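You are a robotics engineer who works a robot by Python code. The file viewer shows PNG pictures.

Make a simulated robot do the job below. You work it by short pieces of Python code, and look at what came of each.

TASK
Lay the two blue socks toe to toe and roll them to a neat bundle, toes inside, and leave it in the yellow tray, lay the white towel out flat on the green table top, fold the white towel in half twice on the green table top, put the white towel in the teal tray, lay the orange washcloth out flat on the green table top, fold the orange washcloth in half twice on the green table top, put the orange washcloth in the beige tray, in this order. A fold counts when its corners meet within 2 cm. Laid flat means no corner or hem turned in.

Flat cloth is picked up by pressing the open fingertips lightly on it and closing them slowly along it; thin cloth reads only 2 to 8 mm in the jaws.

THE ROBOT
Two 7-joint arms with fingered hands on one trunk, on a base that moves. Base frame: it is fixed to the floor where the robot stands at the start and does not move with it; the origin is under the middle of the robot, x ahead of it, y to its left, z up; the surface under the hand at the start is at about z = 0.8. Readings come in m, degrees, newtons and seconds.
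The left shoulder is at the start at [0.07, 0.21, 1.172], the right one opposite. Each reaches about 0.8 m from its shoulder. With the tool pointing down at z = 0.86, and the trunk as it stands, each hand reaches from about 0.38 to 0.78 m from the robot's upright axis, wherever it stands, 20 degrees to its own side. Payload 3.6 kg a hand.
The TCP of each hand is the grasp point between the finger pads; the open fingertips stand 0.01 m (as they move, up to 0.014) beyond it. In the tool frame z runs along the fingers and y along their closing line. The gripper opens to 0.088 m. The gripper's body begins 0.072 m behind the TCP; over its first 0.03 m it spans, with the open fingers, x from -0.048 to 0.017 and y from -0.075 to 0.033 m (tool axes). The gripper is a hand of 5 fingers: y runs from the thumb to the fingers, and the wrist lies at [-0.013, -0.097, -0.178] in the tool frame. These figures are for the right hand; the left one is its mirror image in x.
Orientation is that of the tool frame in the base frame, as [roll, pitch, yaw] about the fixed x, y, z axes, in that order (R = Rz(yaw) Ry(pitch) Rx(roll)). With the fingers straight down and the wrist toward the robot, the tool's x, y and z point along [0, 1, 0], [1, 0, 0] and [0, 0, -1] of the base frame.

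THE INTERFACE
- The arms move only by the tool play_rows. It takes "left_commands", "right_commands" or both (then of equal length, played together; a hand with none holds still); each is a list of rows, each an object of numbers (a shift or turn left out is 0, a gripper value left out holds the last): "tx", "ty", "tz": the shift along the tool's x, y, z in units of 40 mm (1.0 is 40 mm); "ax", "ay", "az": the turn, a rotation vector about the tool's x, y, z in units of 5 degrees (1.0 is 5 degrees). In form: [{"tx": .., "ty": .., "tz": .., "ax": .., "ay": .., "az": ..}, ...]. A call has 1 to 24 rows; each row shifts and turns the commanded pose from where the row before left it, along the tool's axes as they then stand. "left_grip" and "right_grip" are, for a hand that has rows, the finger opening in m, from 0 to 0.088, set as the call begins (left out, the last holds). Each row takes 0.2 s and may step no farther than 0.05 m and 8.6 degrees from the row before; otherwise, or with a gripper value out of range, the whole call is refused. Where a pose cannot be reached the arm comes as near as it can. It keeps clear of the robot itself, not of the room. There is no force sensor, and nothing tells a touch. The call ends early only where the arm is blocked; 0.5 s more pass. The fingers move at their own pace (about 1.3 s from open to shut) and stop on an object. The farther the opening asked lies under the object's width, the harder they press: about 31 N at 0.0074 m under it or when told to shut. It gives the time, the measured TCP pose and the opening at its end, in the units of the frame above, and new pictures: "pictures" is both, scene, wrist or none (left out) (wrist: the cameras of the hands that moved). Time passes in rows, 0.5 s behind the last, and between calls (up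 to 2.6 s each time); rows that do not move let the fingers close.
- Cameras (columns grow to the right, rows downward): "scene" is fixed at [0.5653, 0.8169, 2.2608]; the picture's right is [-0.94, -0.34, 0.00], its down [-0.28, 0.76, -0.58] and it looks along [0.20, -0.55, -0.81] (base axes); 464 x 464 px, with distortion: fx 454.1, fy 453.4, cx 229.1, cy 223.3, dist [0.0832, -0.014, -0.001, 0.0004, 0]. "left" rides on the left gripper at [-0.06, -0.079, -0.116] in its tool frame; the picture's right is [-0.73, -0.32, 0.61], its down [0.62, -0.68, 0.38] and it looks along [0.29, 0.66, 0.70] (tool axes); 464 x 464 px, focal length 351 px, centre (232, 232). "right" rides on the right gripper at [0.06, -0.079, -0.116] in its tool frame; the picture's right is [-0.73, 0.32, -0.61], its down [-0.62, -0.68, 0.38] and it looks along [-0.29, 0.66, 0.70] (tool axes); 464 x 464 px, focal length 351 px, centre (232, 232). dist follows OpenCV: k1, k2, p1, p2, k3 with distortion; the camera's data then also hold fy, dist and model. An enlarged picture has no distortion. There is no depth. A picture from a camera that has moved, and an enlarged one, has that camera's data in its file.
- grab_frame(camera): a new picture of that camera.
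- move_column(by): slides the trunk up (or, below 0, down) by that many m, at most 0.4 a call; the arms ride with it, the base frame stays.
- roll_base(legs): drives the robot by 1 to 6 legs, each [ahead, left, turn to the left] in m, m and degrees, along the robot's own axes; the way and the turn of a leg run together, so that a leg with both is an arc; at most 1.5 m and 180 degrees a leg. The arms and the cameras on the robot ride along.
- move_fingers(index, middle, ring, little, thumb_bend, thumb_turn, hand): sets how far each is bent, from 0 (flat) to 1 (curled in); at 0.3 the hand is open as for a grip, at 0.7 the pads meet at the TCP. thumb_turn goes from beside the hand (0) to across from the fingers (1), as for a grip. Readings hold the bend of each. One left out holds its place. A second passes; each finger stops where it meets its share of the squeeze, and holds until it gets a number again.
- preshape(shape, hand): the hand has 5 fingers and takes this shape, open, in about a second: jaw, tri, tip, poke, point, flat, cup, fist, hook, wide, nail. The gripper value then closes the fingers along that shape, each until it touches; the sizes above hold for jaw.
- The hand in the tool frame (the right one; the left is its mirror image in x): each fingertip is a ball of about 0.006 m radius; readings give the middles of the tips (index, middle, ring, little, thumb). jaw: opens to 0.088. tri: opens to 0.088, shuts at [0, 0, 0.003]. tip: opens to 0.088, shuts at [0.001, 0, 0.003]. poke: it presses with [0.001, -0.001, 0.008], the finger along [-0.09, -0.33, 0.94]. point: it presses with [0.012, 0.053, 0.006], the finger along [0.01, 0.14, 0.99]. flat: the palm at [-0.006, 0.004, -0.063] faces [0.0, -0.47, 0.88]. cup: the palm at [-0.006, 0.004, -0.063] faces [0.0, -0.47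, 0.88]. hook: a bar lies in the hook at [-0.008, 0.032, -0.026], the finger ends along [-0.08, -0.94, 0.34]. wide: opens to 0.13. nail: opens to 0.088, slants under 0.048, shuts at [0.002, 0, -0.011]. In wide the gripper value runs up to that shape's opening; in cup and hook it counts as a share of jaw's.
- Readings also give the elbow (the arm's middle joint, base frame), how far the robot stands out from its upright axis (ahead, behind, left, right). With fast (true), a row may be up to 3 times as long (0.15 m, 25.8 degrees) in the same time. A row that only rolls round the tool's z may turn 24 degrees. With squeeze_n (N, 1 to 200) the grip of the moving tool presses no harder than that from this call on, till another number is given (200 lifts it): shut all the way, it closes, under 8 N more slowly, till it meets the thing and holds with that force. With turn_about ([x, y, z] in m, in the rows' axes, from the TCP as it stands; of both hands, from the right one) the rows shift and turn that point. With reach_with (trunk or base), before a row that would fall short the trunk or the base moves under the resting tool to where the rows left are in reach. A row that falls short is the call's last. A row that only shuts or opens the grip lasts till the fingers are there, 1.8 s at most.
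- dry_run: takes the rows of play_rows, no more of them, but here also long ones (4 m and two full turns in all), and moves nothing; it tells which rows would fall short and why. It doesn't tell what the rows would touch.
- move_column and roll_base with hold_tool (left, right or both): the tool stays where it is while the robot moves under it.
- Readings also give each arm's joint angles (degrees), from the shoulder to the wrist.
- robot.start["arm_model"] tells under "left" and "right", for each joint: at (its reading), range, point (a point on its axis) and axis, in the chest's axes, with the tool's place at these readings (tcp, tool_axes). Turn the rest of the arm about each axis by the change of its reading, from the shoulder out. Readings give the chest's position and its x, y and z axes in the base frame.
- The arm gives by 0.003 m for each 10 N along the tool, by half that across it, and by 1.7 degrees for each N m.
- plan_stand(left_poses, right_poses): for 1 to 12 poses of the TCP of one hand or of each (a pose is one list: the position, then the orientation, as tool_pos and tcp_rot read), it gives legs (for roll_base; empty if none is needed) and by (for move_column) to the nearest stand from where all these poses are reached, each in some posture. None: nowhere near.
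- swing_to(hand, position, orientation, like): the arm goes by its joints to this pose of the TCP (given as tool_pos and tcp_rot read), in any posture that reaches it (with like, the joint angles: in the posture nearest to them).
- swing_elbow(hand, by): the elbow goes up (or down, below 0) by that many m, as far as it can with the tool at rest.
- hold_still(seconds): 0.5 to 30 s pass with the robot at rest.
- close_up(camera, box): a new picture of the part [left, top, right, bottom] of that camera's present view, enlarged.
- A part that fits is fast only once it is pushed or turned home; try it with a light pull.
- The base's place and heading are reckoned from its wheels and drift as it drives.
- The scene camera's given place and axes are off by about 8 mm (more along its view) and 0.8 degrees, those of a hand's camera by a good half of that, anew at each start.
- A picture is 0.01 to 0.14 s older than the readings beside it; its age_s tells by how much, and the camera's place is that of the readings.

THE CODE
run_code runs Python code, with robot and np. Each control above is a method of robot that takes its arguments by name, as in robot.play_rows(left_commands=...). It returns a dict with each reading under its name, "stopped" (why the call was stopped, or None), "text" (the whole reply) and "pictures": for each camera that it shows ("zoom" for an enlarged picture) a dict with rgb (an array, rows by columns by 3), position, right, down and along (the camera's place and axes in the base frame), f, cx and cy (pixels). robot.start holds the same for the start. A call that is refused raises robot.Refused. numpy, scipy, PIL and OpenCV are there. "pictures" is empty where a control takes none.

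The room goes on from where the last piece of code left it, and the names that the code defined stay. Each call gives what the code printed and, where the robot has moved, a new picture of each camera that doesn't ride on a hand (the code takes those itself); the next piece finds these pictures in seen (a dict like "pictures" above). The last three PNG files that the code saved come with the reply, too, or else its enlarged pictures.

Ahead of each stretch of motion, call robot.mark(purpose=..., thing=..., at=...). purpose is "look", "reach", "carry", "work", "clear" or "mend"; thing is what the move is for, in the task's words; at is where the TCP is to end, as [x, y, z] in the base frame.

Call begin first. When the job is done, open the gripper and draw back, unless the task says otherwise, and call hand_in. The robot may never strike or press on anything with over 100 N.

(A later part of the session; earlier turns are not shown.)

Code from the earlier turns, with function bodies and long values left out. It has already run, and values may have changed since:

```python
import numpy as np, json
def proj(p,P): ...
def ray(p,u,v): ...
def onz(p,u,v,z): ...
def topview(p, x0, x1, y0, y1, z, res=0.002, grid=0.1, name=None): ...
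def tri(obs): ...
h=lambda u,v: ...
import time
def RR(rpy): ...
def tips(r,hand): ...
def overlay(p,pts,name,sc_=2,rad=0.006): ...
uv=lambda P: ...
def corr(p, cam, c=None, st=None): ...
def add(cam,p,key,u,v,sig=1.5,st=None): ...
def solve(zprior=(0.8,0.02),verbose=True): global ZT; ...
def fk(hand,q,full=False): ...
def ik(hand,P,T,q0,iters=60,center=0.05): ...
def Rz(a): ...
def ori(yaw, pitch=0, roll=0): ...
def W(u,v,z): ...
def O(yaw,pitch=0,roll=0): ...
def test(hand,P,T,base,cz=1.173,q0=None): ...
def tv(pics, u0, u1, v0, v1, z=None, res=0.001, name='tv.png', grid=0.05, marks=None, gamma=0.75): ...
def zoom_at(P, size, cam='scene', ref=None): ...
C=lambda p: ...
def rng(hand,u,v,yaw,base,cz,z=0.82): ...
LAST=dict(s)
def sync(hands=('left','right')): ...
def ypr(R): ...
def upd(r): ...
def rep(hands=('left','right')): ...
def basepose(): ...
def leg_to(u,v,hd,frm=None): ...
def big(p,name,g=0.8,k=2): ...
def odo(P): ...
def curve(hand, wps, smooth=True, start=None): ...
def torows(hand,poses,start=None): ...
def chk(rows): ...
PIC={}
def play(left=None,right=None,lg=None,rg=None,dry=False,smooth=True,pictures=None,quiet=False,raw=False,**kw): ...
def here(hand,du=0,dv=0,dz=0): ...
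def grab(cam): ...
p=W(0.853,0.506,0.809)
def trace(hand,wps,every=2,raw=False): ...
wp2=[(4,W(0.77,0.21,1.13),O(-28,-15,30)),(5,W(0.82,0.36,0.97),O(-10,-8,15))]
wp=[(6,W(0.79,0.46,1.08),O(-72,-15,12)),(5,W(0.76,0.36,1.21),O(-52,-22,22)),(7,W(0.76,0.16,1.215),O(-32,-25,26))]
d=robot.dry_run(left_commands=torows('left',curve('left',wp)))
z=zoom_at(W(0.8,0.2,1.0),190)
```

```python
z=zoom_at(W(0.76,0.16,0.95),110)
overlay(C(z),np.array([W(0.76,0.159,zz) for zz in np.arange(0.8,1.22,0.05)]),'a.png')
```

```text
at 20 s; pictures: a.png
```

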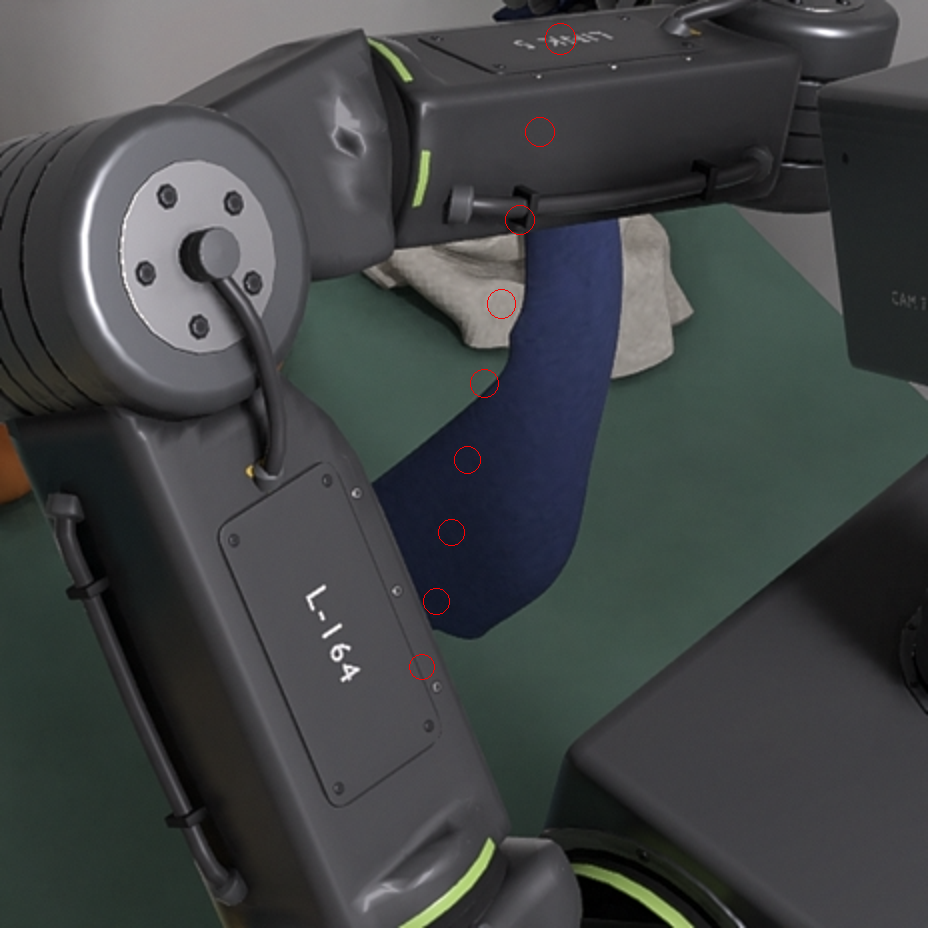

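```python
wp=[(9,W(0.80,-0.07,0.98),O(78,-12))]
trace('right',wp,3)
d=robot.dry_run(right_commands=torows('right',curve('right',wp)));print(d['text'][:300])
assert 'every row' in d['text']
robot.mark(purpose='reach',thing='second blue sock (toe)',at=W(1.02,0.36,0.81).tolist())
play(right=wp,rg=0.04,pictures='wrist');big(PIC['right'],'a.png')
```

```text
3 [-48.  63.  71. 129.  94. -76.  -5.] 0.0 0.0 elb [ 0.455 -0.249  1.087] wr [ 0.701 -0.153  1.215]
6 [-44.  64.  60. 119. 107. -73. -36.] 0.0 0.0 elb [ 0.467 -0.247  1.082] wr [ 0.737 -0.184  1.174]
9 [-41.  71.  47. 107. 121. -75. -65.] 0.0 0.0 elb [ 0.498 -0.251  1.099] wr [ 0.785 -0.201  1.134]
every row is in reach
right fingertips at the last pose, as now bent (base frame): [[0.6, -0.533, 0.99], [0.61, -0.543, 0.989], [0.618, -0.554, 0.992], [0.622, -0.568, 1.007], [0.527, -0.597, 0.97]]
t 25.7 stopped None base [ 0.356  0.239 12.5  ] chest z 1.1714
  right [ 0.7985 -0.0708  0.9817] [ 77.8 -12.3   0.2] err mm [-1.5 -0.8  1.7] w 0.0394 q [-48, 72, 52, 108, 124, -74, -66] elb [ 0.496 -0.254  1.108] bend [0.52, 0.52, 0.52, 0.51, 0.51, 1.0] tipz [0.9838 0.9844 0.9878 0.9978 0.9748]
at 26 s; pictures: scene, a.png
```

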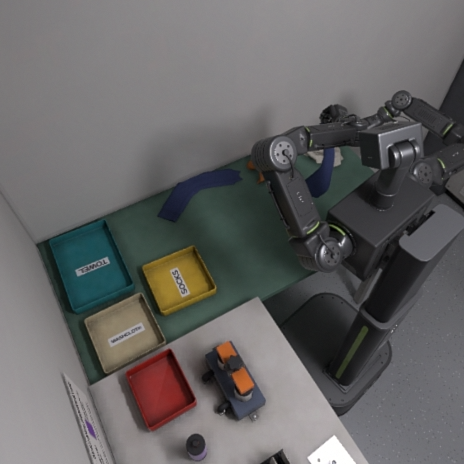

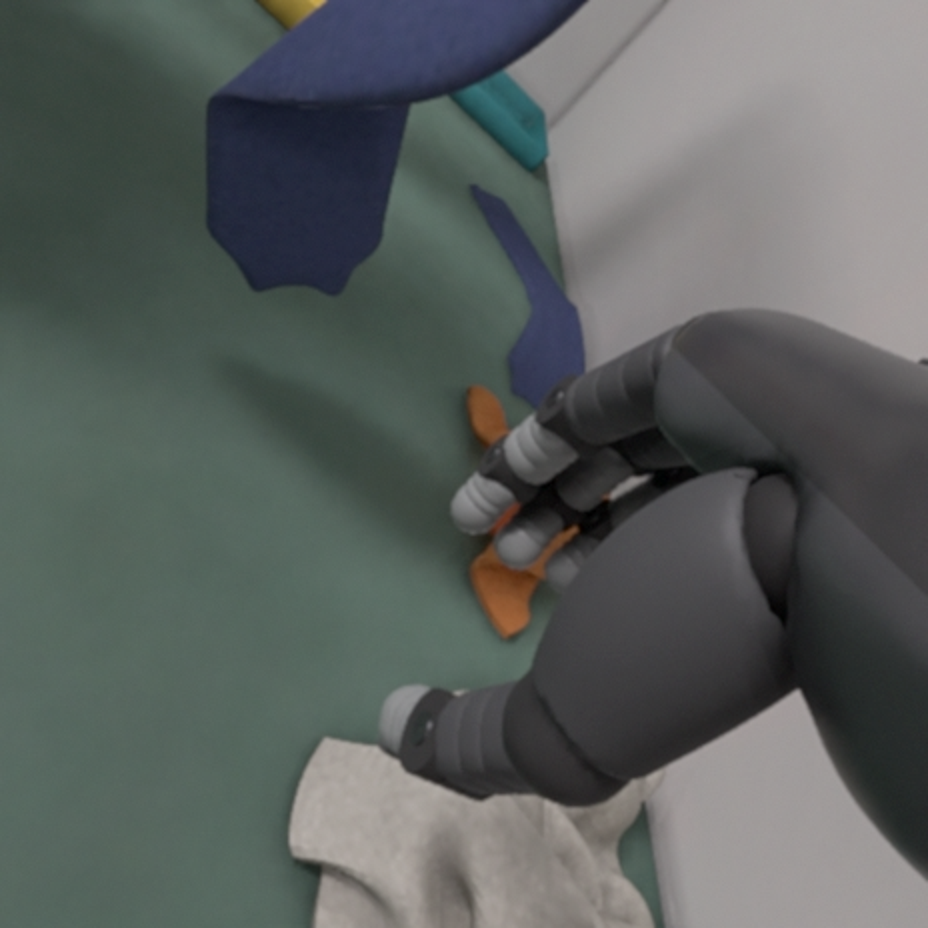

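```python
p=PIC['right']
for zz in (0.802,0.83,0.86,0.9):
    a,b,c,d=[onz(p,*h(*q),zz) for q in [(257,290),(337,293),(210,100),(410,105)]]
    print(zz,uv(a),uv(b),np.linalg.norm(a-b).round(3),uv(c),uv(d))
z=zoom_at(W(0.76,0.16,0.95),110)
pts=[onz(p,*h(*q),zz) for q in [(257,290),(337,293),(210,100)] for zz in (0.802,0.83,0.86,0.9)]
overlay(C(z),np.array(pts),'a.png',rad=0.003)
overlay(p,np.array([W(0.76,0.159,zz) for zz in np.arange(0.8,1.22,0.05)]),'b.png',rad=0.003)
```

```text
0.802 [0.765 0.249 0.802] [0.817 0.304 0.802] 0.076 [0.675 0.428 0.802] [0.837 0.759 0.802]
0.83 [0.76  0.208 0.83 ] [0.807 0.258 0.83 ] 0.068 [0.68  0.369 0.83 ] [0.825 0.666 0.83 ]
0.86 [0.755 0.165 0.86 ] [0.796 0.208 0.86 ] 0.06 [0.684 0.306 0.86 ] [0.812 0.568 0.86 ]
0.9 [0.748 0.107 0.9  ] [0.782 0.142 0.9  ] 0.049 [0.69  0.222 0.9  ] [0.795 0.436 0.9  ]
at 26 s; pictures: a.png, b.png
```

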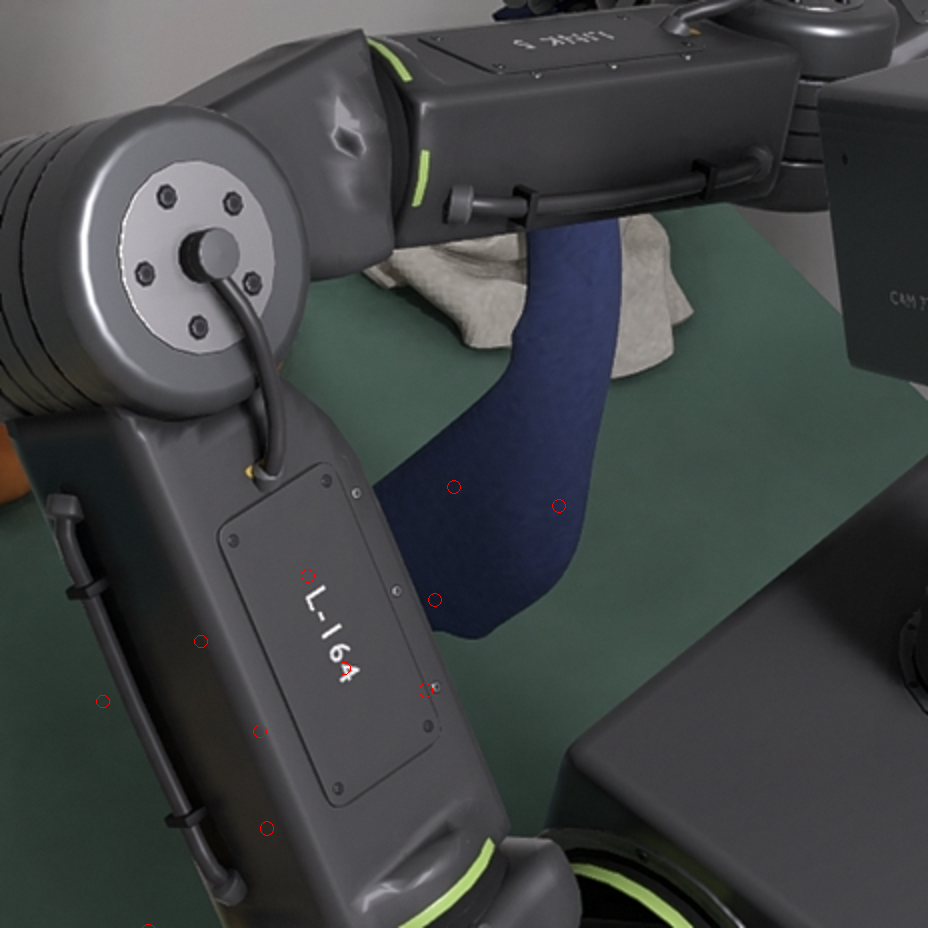

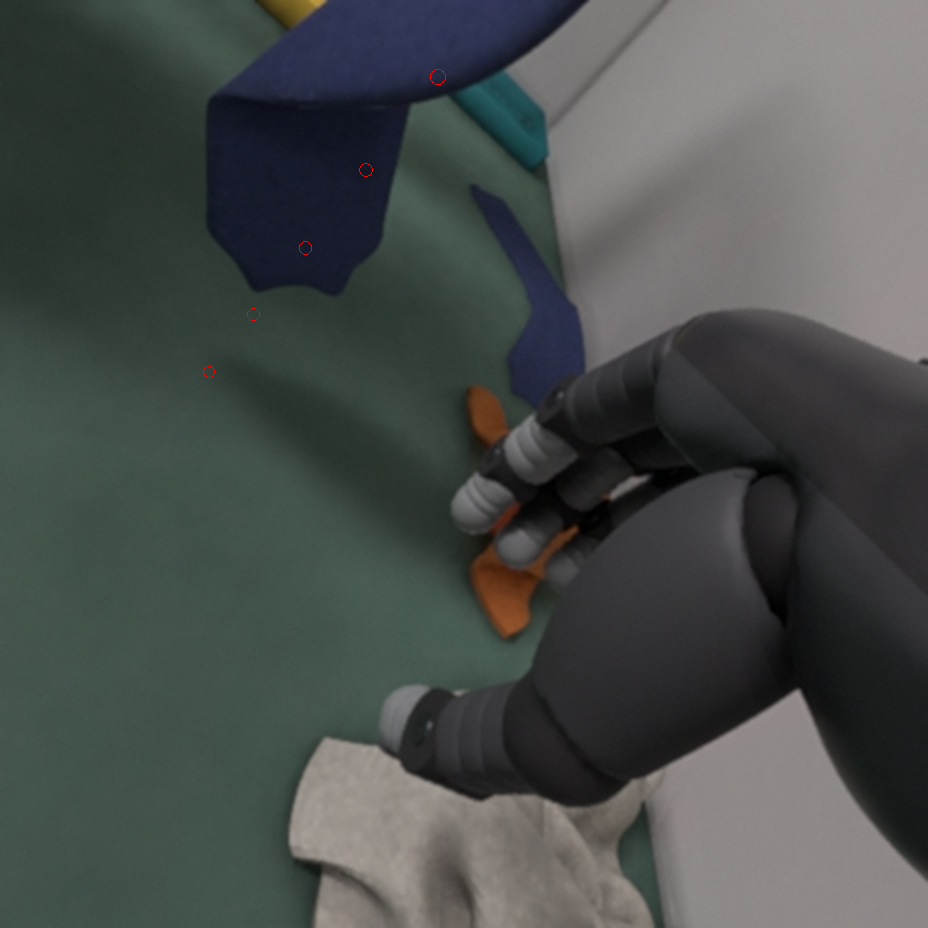

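```python
def dr(hand,wps,raw=False):
    ps=wps if raw else curve(hand,wps)
    if len(ps)>24:
        idx=np.unique(np.linspace(0,len(ps)-1,24).round().astype(int));ps=[ps[i] for i in idx]
    t=robot.dry_run(**{hand+'_commands':torows(hand,ps)})['text'];return t.split('\n')[0][:260]
for pos in [(0.76,0.16,1.17),(0.78,0.2,1.16)]:
  for y,p_,r_ in [(10,-10,25),(20,-10,25),(30,-20,20),(10,0,30),(20,-20,10),(40,-25,15),(0,0,40),(20,-10,40)]:
    print(pos,(y,p_,r_),dr('left',[(8,W(*pos),O(y,p_,r_))]))
```

```text
(0.76, 0.16, 1.17) (10, -10, 25) left hand would fall short: row 7, 8 (row 7: the arm would meet the robot's body; short by 0.006 m and 6.0 degrees; no clear posture reaches the last pose from here; it does with the base -0.071 m ahead and -0.071 to the left; it does with the tool turned by [
(0.76, 0.16, 1.17) (20, -10, 25) left hand would fall short: row 6, 7, 8 (row 6: the arm would meet the robot's body; short by 0.006 m and 7.0 degrees; no clear posture reaches the last pose from here; it does with the base 0.0 m ahead and -0.1 to the left; it does with the tool turned by [-2
(0.76, 0.16, 1.17) (30, -20, 20) left hand would fall short: row 5, 6, 7, 8 (row 5: the arm would meet the robot's body; short by 0.003 m and 4.0 degrees; no clear posture reaches the last pose from here; it does with the base -0.141 m ahead and -0.141 to the left; it does with the tool turne
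(0.76, 0.16, 1.17) (10, 0, 30) left hand would fall short: row 6, 7, 8 (row 6: the arm would meet the robot's body; short by 0.006 m and 7.0 degrees; no clear posture reaches the last pose from here; it does with the base 0.0 m ahead and -0.1 to the left; it does with the tool turned by [-2
(0.76, 0.16, 1.17) (20, -20, 10) left hand would fall short: row 7, 8 (row 7: the arm would meet the robot's body; short by 0.004 m and 5.0 degrees; no clear posture reaches the last pose from here; it does with the base -0.071 m ahead and -0.071 to the left; it does with the tool turned by [
(0.76, 0.16, 1.17) (40, -25, 15) left hand would fall short: row 5, 6, 7, 8 (row 5: the arm would meet the robot's body; short by 0.005 m and 9.0 degrees; no clear posture reaches the last pose from here; it does with the base -0.141 m ahead and -0.141 to the left; it does with the tool turne
(0.76, 0.16, 1.17) (0, 0, 40) left hand would fall short: row 6, 7, 8 (row 6: the arm would meet the robot's body; short by 0.006 m and 6.0 degrees; no clear posture reaches the last pose from here; it does with the base 0.0 m ahead and -0.1 to the left; it does with the tool turned by [-2
(0.76, 0.16, 1.17) (20, -10, 40) left hand would fall short: row 5, 6, 7, 8 (row 5: the arm would meet the robot's body; short by 0.006 m and 8.0 degrees; no clear posture reaches the last pose from here; it does with the base 0.0 m ahead and -0.2 to the left; with reach_with the robot looks 
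(0.78, 0.2, 1.16) (10, -10, 25) left hand would fall short: row 8 (row 8: the arm would meet the robot's body; short by 0.007 m and 5.0 degrees; no clear posture reaches the last pose from here; it does with the base -0.071 m ahead and -0.071 to the left; it does with the tool turned by [-13
(0.78, 0.2, 1.16) (20, -10, 25) left hand would fall short: row 7, 8 (row 7: the arm would meet the robot's body; short by 0.008 m and 7.0 degrees; no clear posture reaches the last pose from here; it does with the base -0.071 m ahead and -0.071 to the left; it does with the tool turned by [
(0.78, 0.2, 1.16) (30, -20, 20) left hand would fall short: row 6, 7, 8 (row 6: the arm would meet the robot's body; short by 0.006 m and 5.0 degrees; no clear posture reaches the last pose from here; it does with the base -0.071 m ahead and -0.071 to the left; it does with the tool turned b
(0.78, 0.2, 1.16) (10, 0, 30) left hand would fall short: row 7, 8 (row 7: the arm would meet the robot's body; short by 0.008 m and 7.0 degrees; no clear posture reaches the last pose from here; it does with the base -0.071 m ahead and -0.071 to the left; it does with the tool turned by [
(0.78, 0.2, 1.16) (20, -20, 10) every row is in reach
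(0.78, 0.2, 1.16) (40, -25, 15) left hand would fall short: row 6, 7, 8 (row 6: the arm would meet the robot's body; short by 0.012 m and 12.0 degrees; no clear posture reaches the last pose from here; it does with the base -0.141 m ahead and -0.141 to the left; it does with the tool turned 
(0.78, 0.2, 1.16) (0, 0, 40) left hand would fall short: row 7, 8 (row 7: the arm would meet the robot's body; short by 0.008 m and 6.0 degrees; no clear posture reaches the last pose from here; it does with the base -0.071 m ahead and -0.071 to the left; it does with the tool turned by [
(0.78, 0.2, 1.16) (20, -10, 40) left hand would fall short: row 5, 6, 7, 8 (row 5: the arm would meet the robot's body; short by 0.004 m and 3.0 degrees; no clear posture reaches the last pose from here; it does with the base -0.141 m ahead and -0.141 to the left; it does with the tool turne
at 26 s; pictures: scene
```

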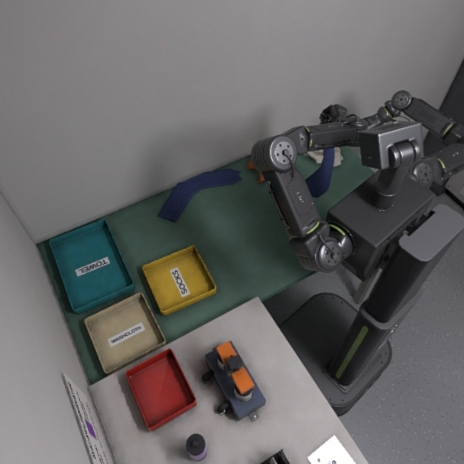

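```python
robot.mark(purpose='carry',thing='blue sock',at=W(0.84,0.52,0.815).tolist())
wp=[(8,W(0.78,0.2,1.165),O(20,-19,10))]
print(dr('left',wp))
play(left=wp);time.sleep(0)
```

```text
every row is in reach
t 28.0 stopped None base [ 0.356  0.239 12.5  ] chest z 1.1707
  left [0.7816 0.1977 1.1648] [ 20.2 -19.1   9.8] err mm [ 1.6 -2.3 -0.2] w 0.0002 q [151, -15, -108, 98, 96, -81, 107] elb [0.547 0.39  1.421] bend [0.7, 0.71, 0.72, 0.72, 0.71, 1.0] tipz [1.1615 1.1632 1.1677 1.1808 1.1607]
at 28 s; pictures: scene
```

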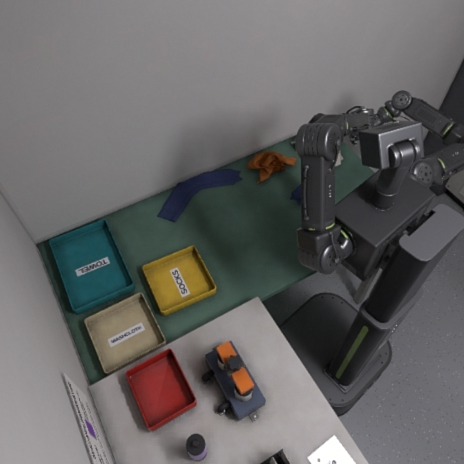

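```python
p=grab('right');overlay(p,np.array([W(0.78,0.2,zz) for zz in np.arange(0.8,1.17,0.05)]),'a.png',rad=0.003)
z=zoom_at(W(0.78,0.2,0.95),110);overlay(C(z),np.array([W(0.78,0.2,zz) for zz in np.arange(0.8,1.17,0.05)]),'b.png',rad=0.003)
```

```text
at 30 s; pictures: a.png, b.png
```

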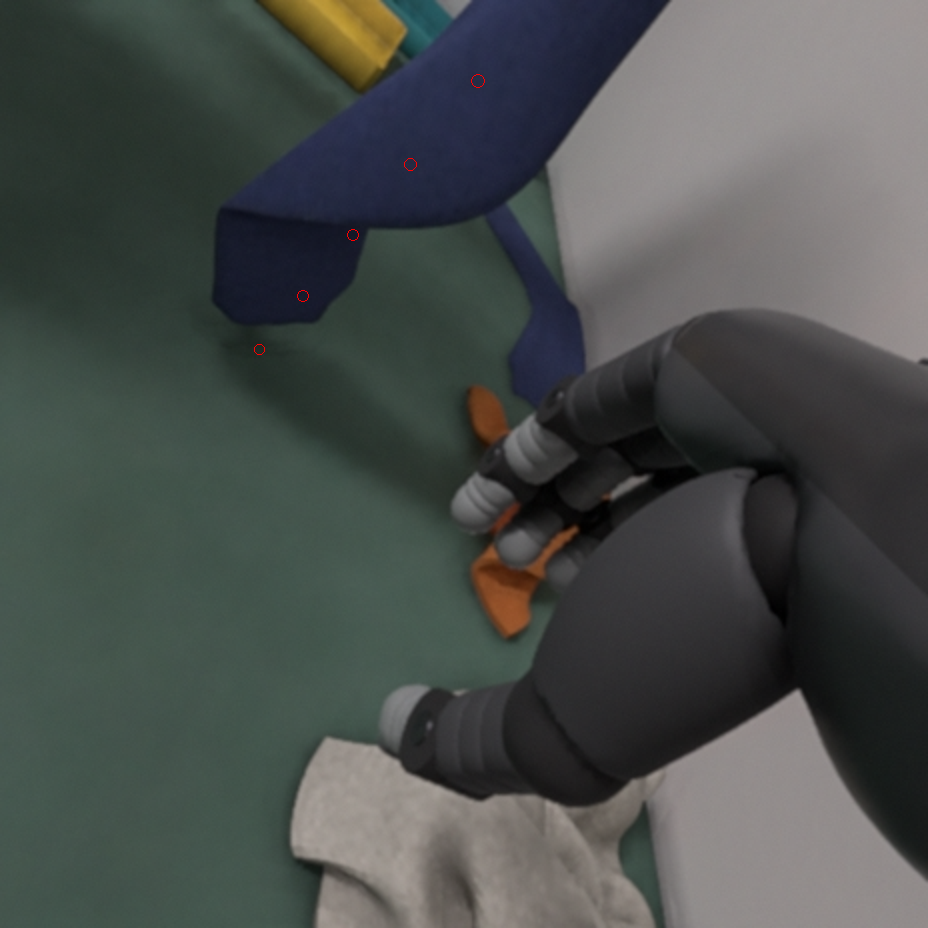

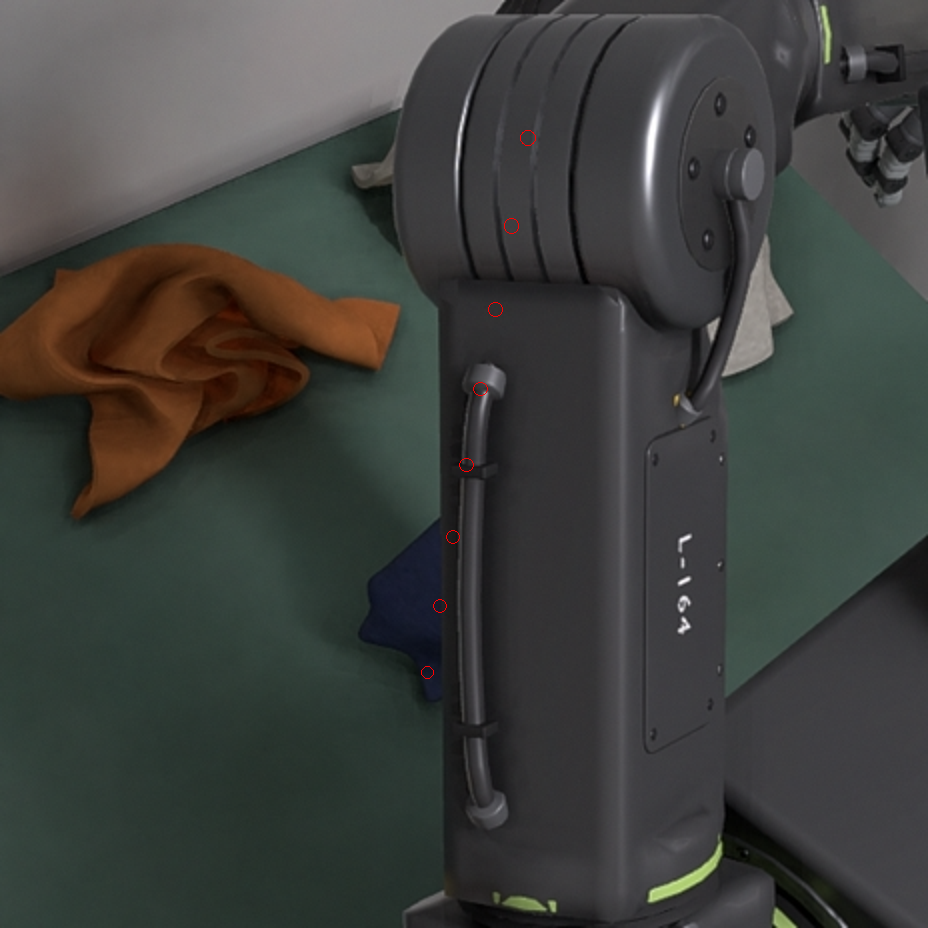

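```python
wp=[(3,W(0.83,0.175,1.125),O(15,-17,10)),(4,W(0.92,0.185,1.06),O(12,-17,10))]
t=dr('left',wp);print(t);assert 'every' in t
play(left=wp,pictures='wrist');big(PIC['left'],'c.png')
big(grab('right'),'a.png');z=zoom_at(W(0.82,0.2,0.9),110);big(z,'b.png')
```

```text
left hand would fall short: row 1, 2, 3, 4, 5, 6, 7 (row 1: the arm would meet the robot's body; short by 0.014 m and 1.0 degrees; another posture of the arm reaches the last pose; with reach_with the robot looks for a place from which the rows are in reach)
Traceback (most recent call last):
  File "code25", line 3, in <module>
    t=dr('left',wp);print(t);assert 'every' in t
                                    ^^^^^^^^^^^^
AssertionError
at 30 s; pictures: scene
```

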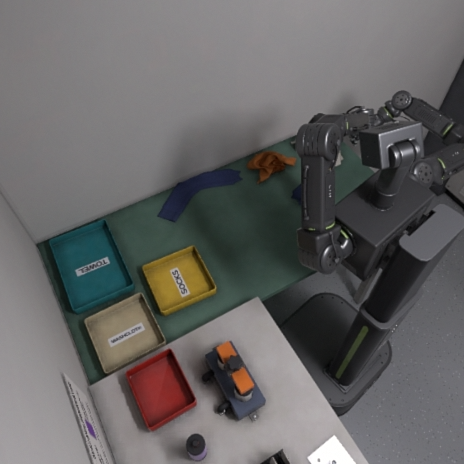

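```python
for wp in [[(3,W(0.83,0.20,1.125),O(8,-17,10)),(4,W(0.92,0.21,1.06),O(0,-17,10))],
           [(3,W(0.83,0.19,1.125),O(0,-14,10)),(4,W(0.92,0.19,1.06),O(-15,-12,10))],
           [(3,W(0.83,0.22,1.125),O(12,-19,10)),(4,W(0.92,0.24,1.06),O(5,-22,10))],
           [(3,W(0.83,0.20,1.125),O(0,-22,10)),(4,W(0.92,0.21,1.06),O(-10,-25,10))]]:
    print(dr('left',wp))
```

```text
every row is in reach
every row is in reach
every row is in reach
every row is in reach
at 30 s; pictures: scene
```

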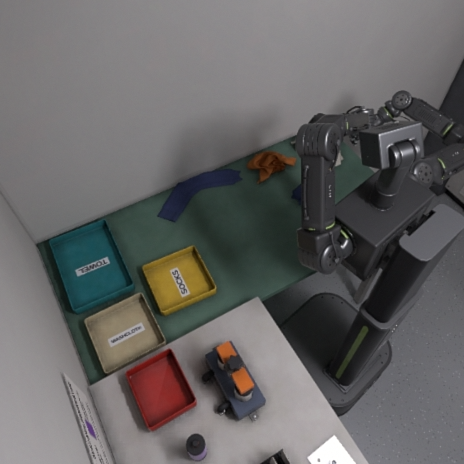

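```python
wp=[(3,W(0.83,0.20,1.125),O(8,-17,10)),(4,W(0.92,0.21,1.06),O(0,-17,10))]
play(left=wp,pictures='wrist');big(PIC['left'],'c.png')
big(grab('right'),'a.png');z=zoom_at(W(0.82,0.2,0.9),110);big(z,'b.png')
```

```text
t 32.3 stopped None base [ 0.356  0.239 12.5  ] chest z 1.1719
  left [0.9215 0.2091 1.061 ] [  0.5 -17.3  10. ] err mm [ 1.5 -0.9  1. ] w 0.0002 q [109, -6, -104, 86, 54, -76, 85] elb [0.675 0.466 1.264] bend [0.7, 0.71, 0.72, 0.72, 0.71, 1.0] tipz [1.0572 1.0593 1.064  1.0772 1.0568]
at 33 s; pictures: scene, c.png, a.png, b.png
```

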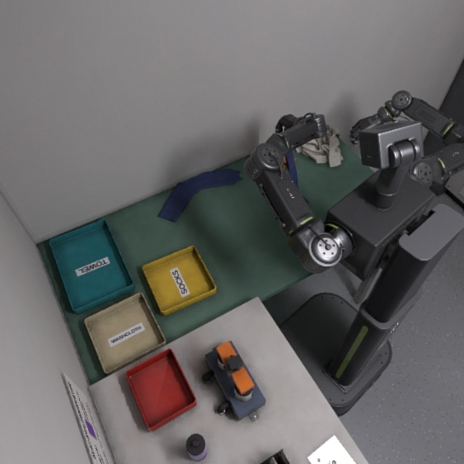

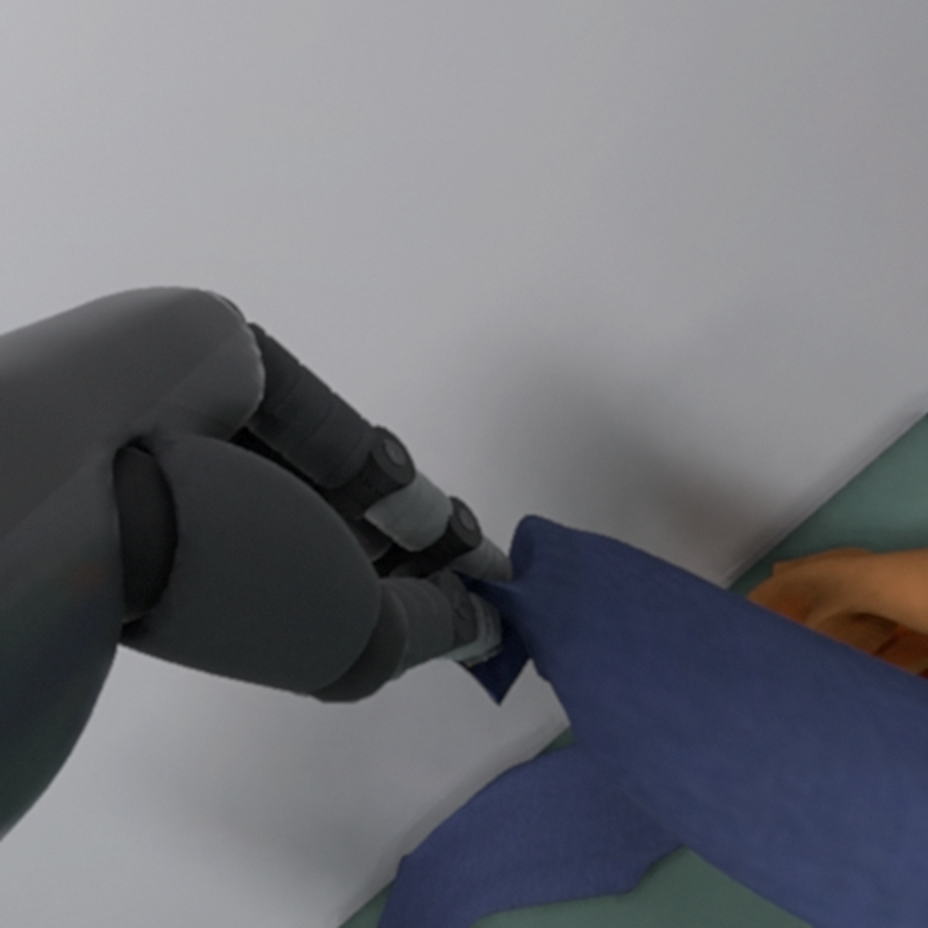

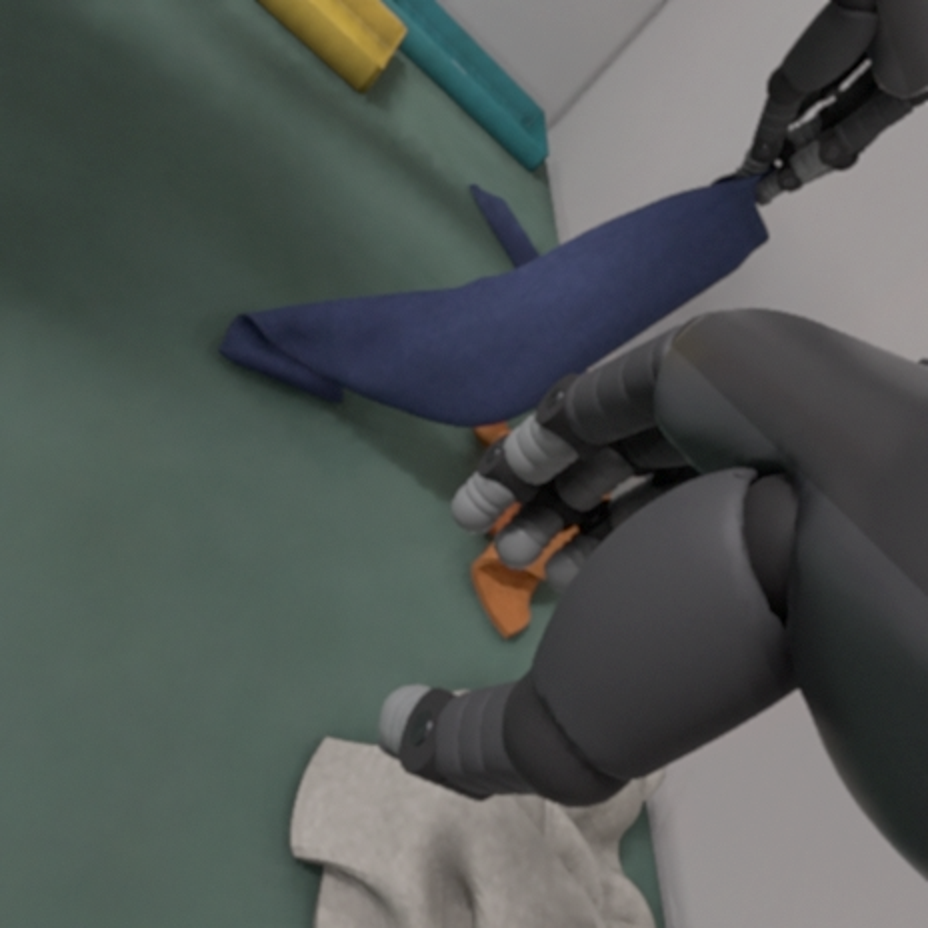

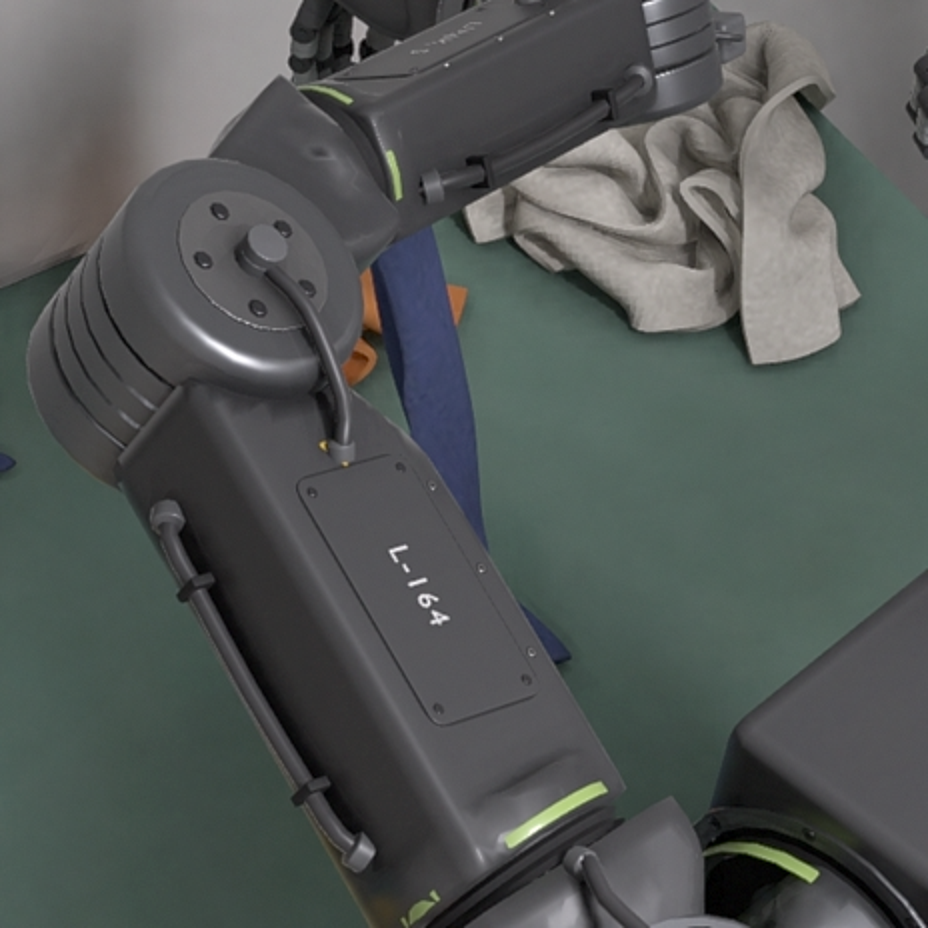

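```python
p=PIC['right'];print([uv(onz(p,*h(*q),0.803)) for q in [(222,350),(340,400)]])
wp=[(5,W(0.955,0.37,1.04),O(0,-20,10)),(5,W(0.925,0.49,0.94),O(8,-15,8))]
t=dr('left',wp);print(t);assert 'every' in t
play(left=wp)
big(grab('right'),'a.png');z=zoom_at(W(0.85,0.35,0.85),130);big(z,'b.png')
```

```text
[array([0.761, 0.177, 0.803]), array([0.838, 0.196, 0.803])]
every row is in reach
t 35.2 stopped None base [ 0.356  0.239 12.5  ] chest z 1.1709
  left [0.924  0.4906 0.9413] [  8.5 -15.2   8.1] err mm [-1.   0.6  1.3] w 0.0002 q [96, 36, -112, 104, 33, -62, 84] elb [0.602 0.672 1.188] bend [0.7, 0.71, 0.72, 0.72, 0.71, 1.0] tipz [0.9378 0.9391 0.9436 0.9565 0.9374]
at 35 s; pictures: scene, a.png, b.png
```

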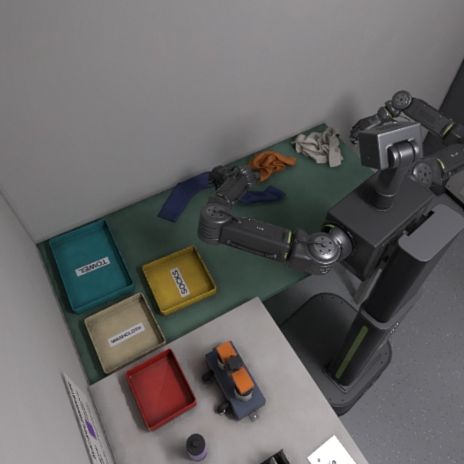

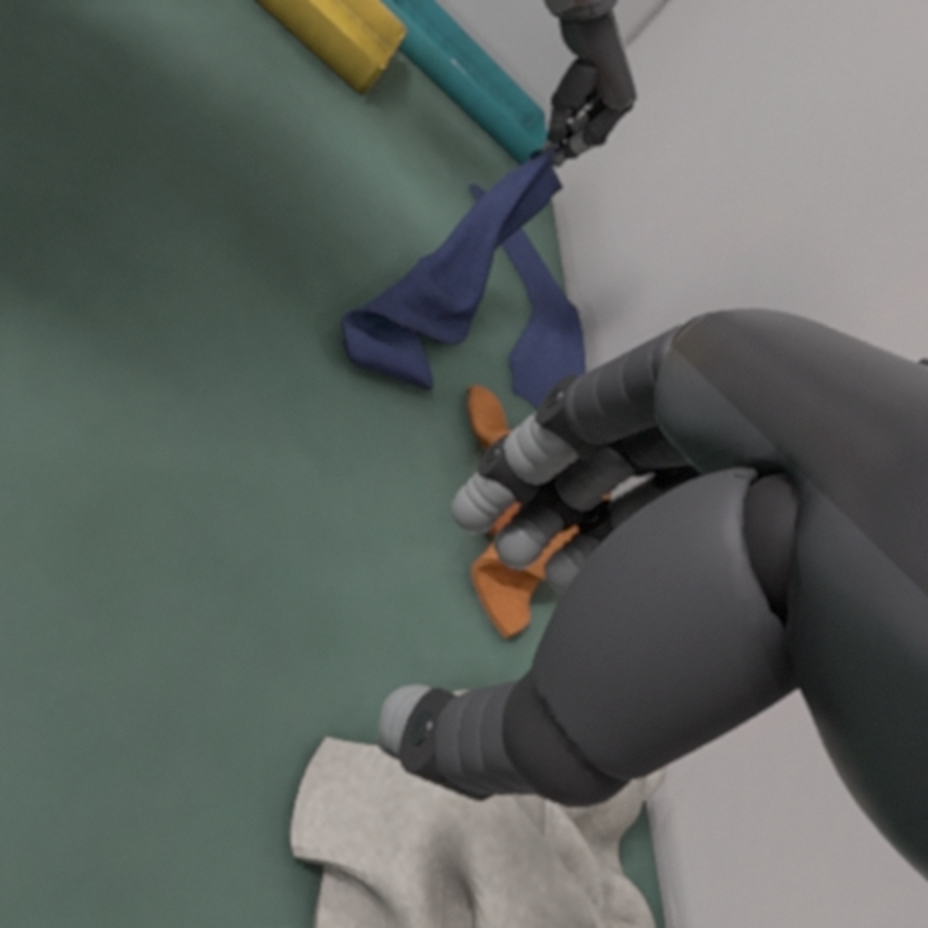

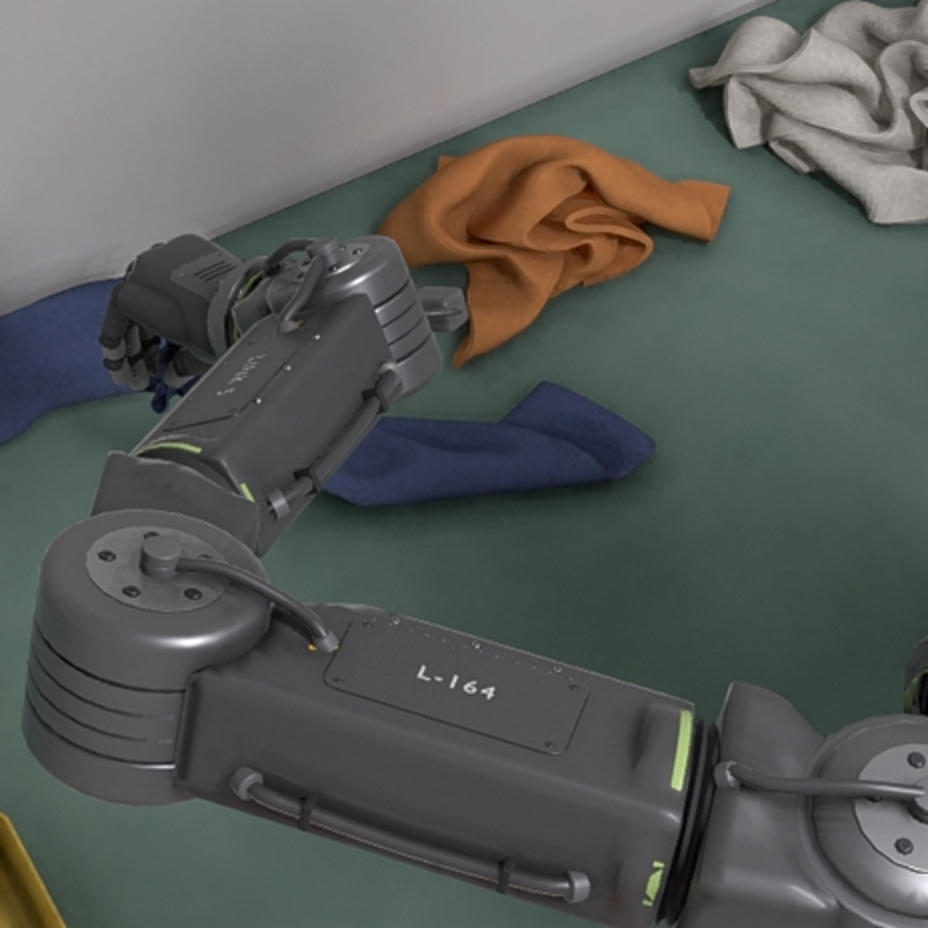

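```python
def zc_(cam,box):
    return corr(robot.close_up(camera=cam,box=[int(b) for b in box])['pictures']['zoom'],cam)
def zs(P,size): return C(zoom_at(P,size))
a=zc_('right',[155,65,295,205]);big(a,'a.png',0.6)
b=zs(W(0.87,0.28,0.82),77);big(b,'b.png',0.55)
tv([b],0.75,1.0,0.15,0.45,res=0.0004,name='c.png',grid=0.02,gamma=0.55);
```

```text
at 35 s; pictures: a.png, b.png, c.png
```

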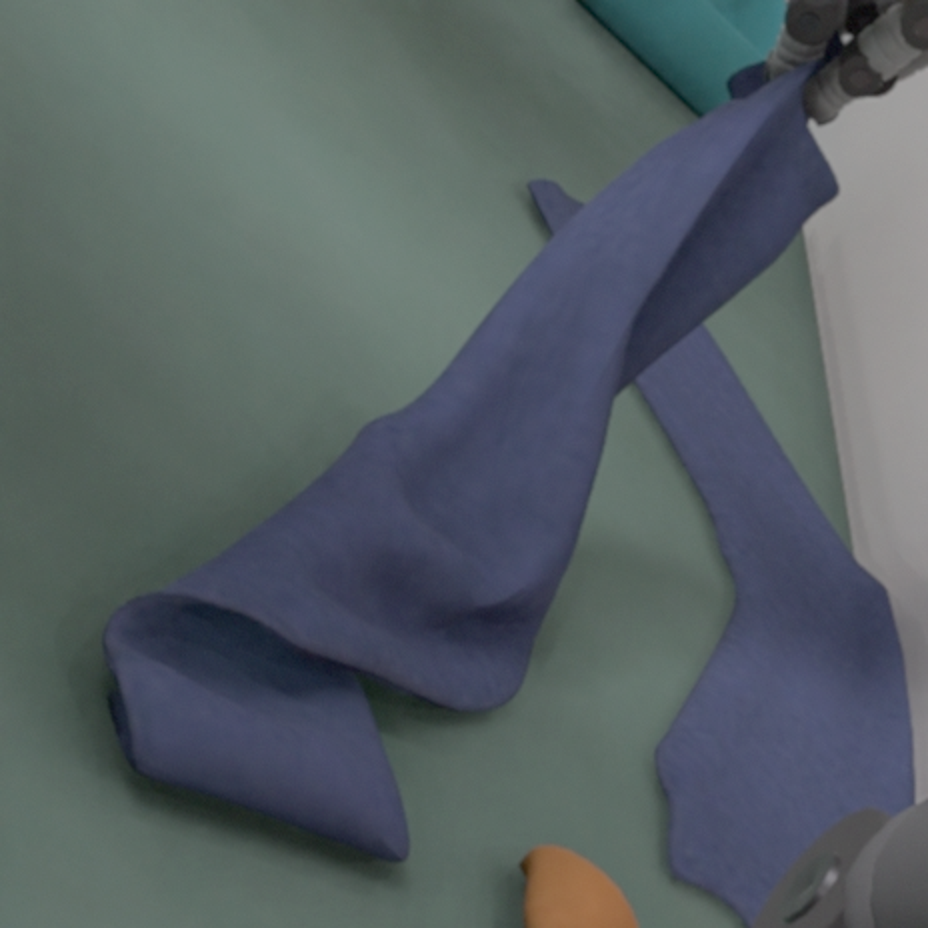

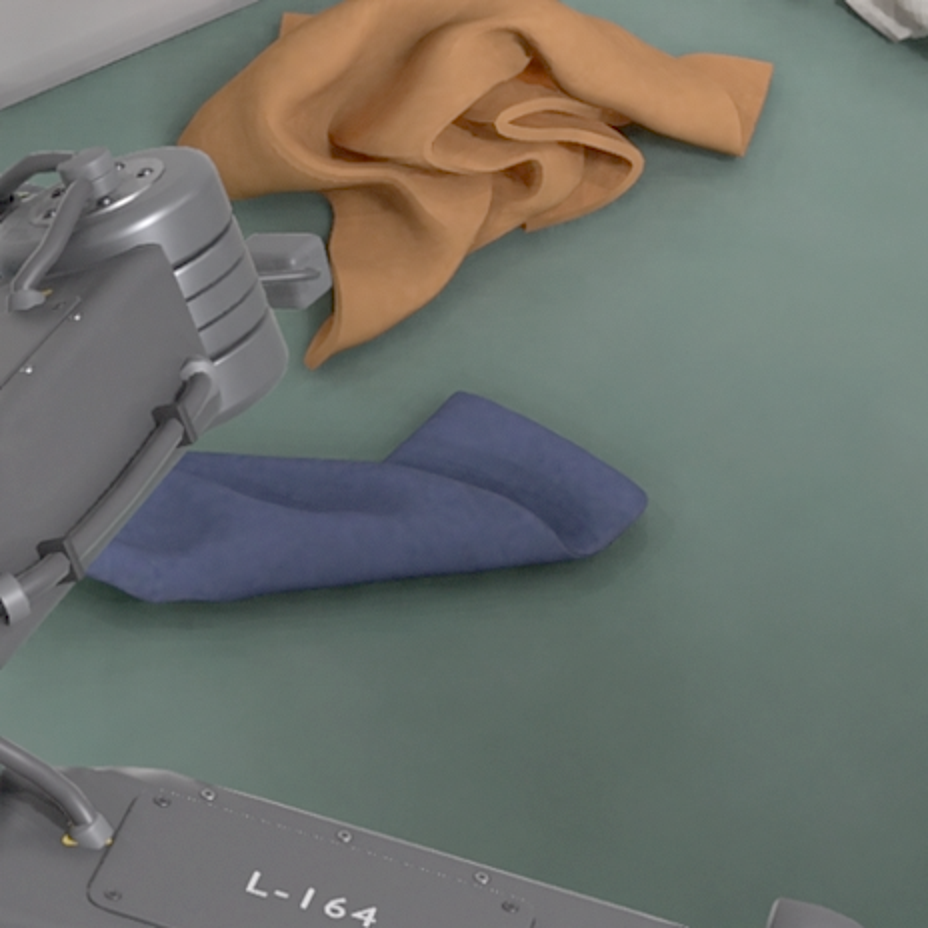

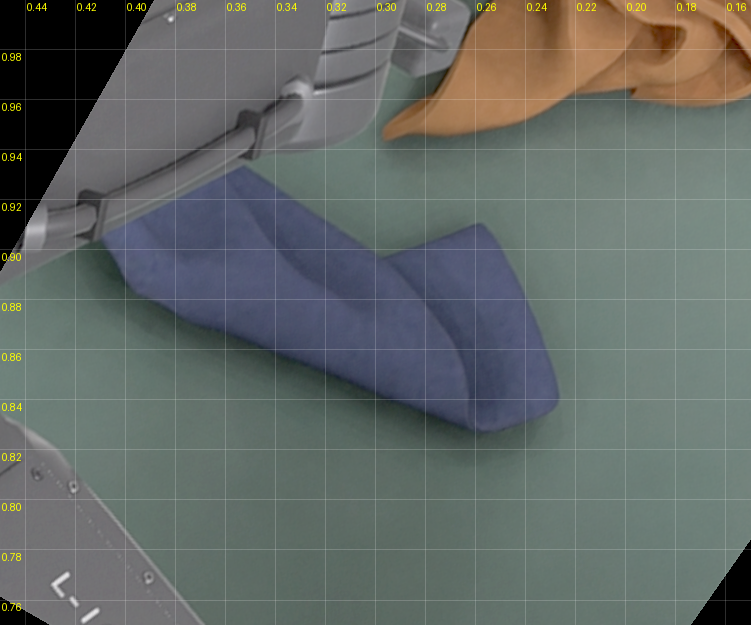

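```python
robot.mark(purpose='mend',thing='blue sock (tucked toe)',at=W(0.89,0.34,0.81).tolist())
wl=[(6,W(0.86,0.535,0.87),O(15,-5,0)),(4,W(0.86,0.535,0.87),O(15,-5,0))]
wr=[(5,W(0.83,0.12,0.94),O(68,-8)),(5,W(0.87,0.30,0.885),O(60,0))]
play(left=wl,right=wr,dry=True)
```

```text
{'left': [0.027, 2.486], 'right': [0.04, 2.262]} 10 rows
right hand would fall short: row 10 (row 10: joint 1, 2 at its end (1 is at the shoulder); short by 0.038 m and 2.0 degrees; another posture of the arm reaches the last pose; with reach_with the robot looks for a place from which the rows are in reach)
left fingertips at the last pose, as now bent (base frame): [[1.001, -0.15, 0.868], [1.009, -0.138, 0.867], [1.011, -0.123, 0.87], [1.017, -0.111, 0.881], [0.997, -0.139, 0.867]]
right fingertips at the last pose, as now bent (base frame): [[0.879, -0.314, 0.882], [0.884, -0.328, 0.883], [0.89, -0.34, 0.886], [0.896, -0.351, 0.897], [0.832, -0.337, 0.884]]
at 35 s; pictures: scene
```

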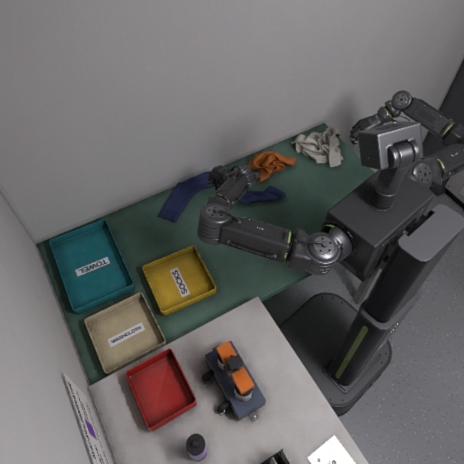

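```python
def chest(): return np.array(LAST['chest axes']).T,np.array(LAST['chest position'])
def iks(hand,P,T,q0):
    Rb,c=chest();q,ep,er,pts=ik(hand,Rb.T@(P-c),Rb.T@T,q0);return q,ep,er,uv(c+Rb@pts[3])
def jpath(hand,q1,n=6):
    Rb,c=chest();q0=np.array(LAST[hand+'_joint angles'])
    for a in np.linspace(0,1,n):
        P,T,pts,_=fk(hand,q0+(q1-q0)*a,True);print(round(a,2),uv(c+Rb@P),ypr(Rb@T),'elb',uv(c+Rb@pts[3]))
for q0 in ([30,50,40,90,-30,-50,0],[20,55,0,100,100,-60,-50],[60,50,60,80,-100,-60,50],[40,55,-30,90,60,-60,-30]):
    print([np.round(x,3) for x in iks('right',W(0.85,0.2,0.93),O(62,-5),q0)])
q,_,_,_=iks('right',W(0.85,0.2,0.93),O(62,-5),[20,55,0,100,100,-60,-50]);jpath('right',q)
```

```text
[array([-54.191, 135.362,  29.305, 120.061,  59.747, -10.272,  44.936]), np.float64(0.0), np.float64(0.0), array([ 0.71 , -0.109,  1.284])]
[array([ 46.909,  56.916, -52.495, 120.064,  67.061, -58.399,   5.126]), np.float64(0.0), np.float64(0.0), array([ 0.668, -0.158,  1.056])]
[array([120.785, -23.   , 147.   , 131.709, -54.947, -81.   , 172.   ]), np.float64(0.075), np.float64(29.385), array([0.701, 0.208, 1.298])]
[array([ 47.127,  57.007, -52.772, 120.064,  67.106, -58.255,   5.197]), np.float64(0.0), np.float64(0.0), array([ 0.668, -0.158,  1.057])]
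0.0 [ 0.795 -0.07   0.984] [ 77.9 -12.1   0. ] elb [ 0.493 -0.253  1.108]
0.2 [ 0.804 -0.037  0.944] [70.9 -9.4  5.8] elb [ 0.509 -0.242  1.074]
0.4 [0.818 0.016 0.919] [66.2 -7.1  8.8] elb [ 0.538 -0.226  1.047]
0.6 [0.832 0.079 0.911] [63.5 -5.4  8.8] elb [ 0.578 -0.205  1.033]
0.8 [0.844 0.143 0.916] [62.3 -4.6  5.7] elb [ 0.624 -0.182  1.035]
1.0 [0.85 0.2  0.93] [62. -5.  0.] elb [ 0.668 -0.158  1.056]
at 35 s; pictures: none, as the robot has not moved
```

```python
play(left=[(5,W(0.86,0.535,0.87),O(15,-5,0))])
a=zc_('right',[155,65,295,205]);big(a,'a.png',0.6)
b=zs(W(0.87,0.36,0.82),100)
tv([b],0.72,1.02,0.18,0.60,res=0.0005,name='c.png',grid=0.02,gamma=0.55);
```

```text
t 36.7 stopped None base [ 0.356  0.239 12.5  ] chest z 1.1735
  left [0.8607 0.5358 0.8716] [15.2 -5.2 -0.1] err mm [0.7 0.8 1.6] w 0.0002 q [88, 47, -113, 109, 34, -58, 89] elb [0.556 0.708 1.156] bend [0.7, 0.71, 0.72, 0.72, 0.72, 1.0] tipz [0.8687 0.8675 0.8707 0.8821 0.8688]
at 37 s; pictures: scene, a.png, c.png
```

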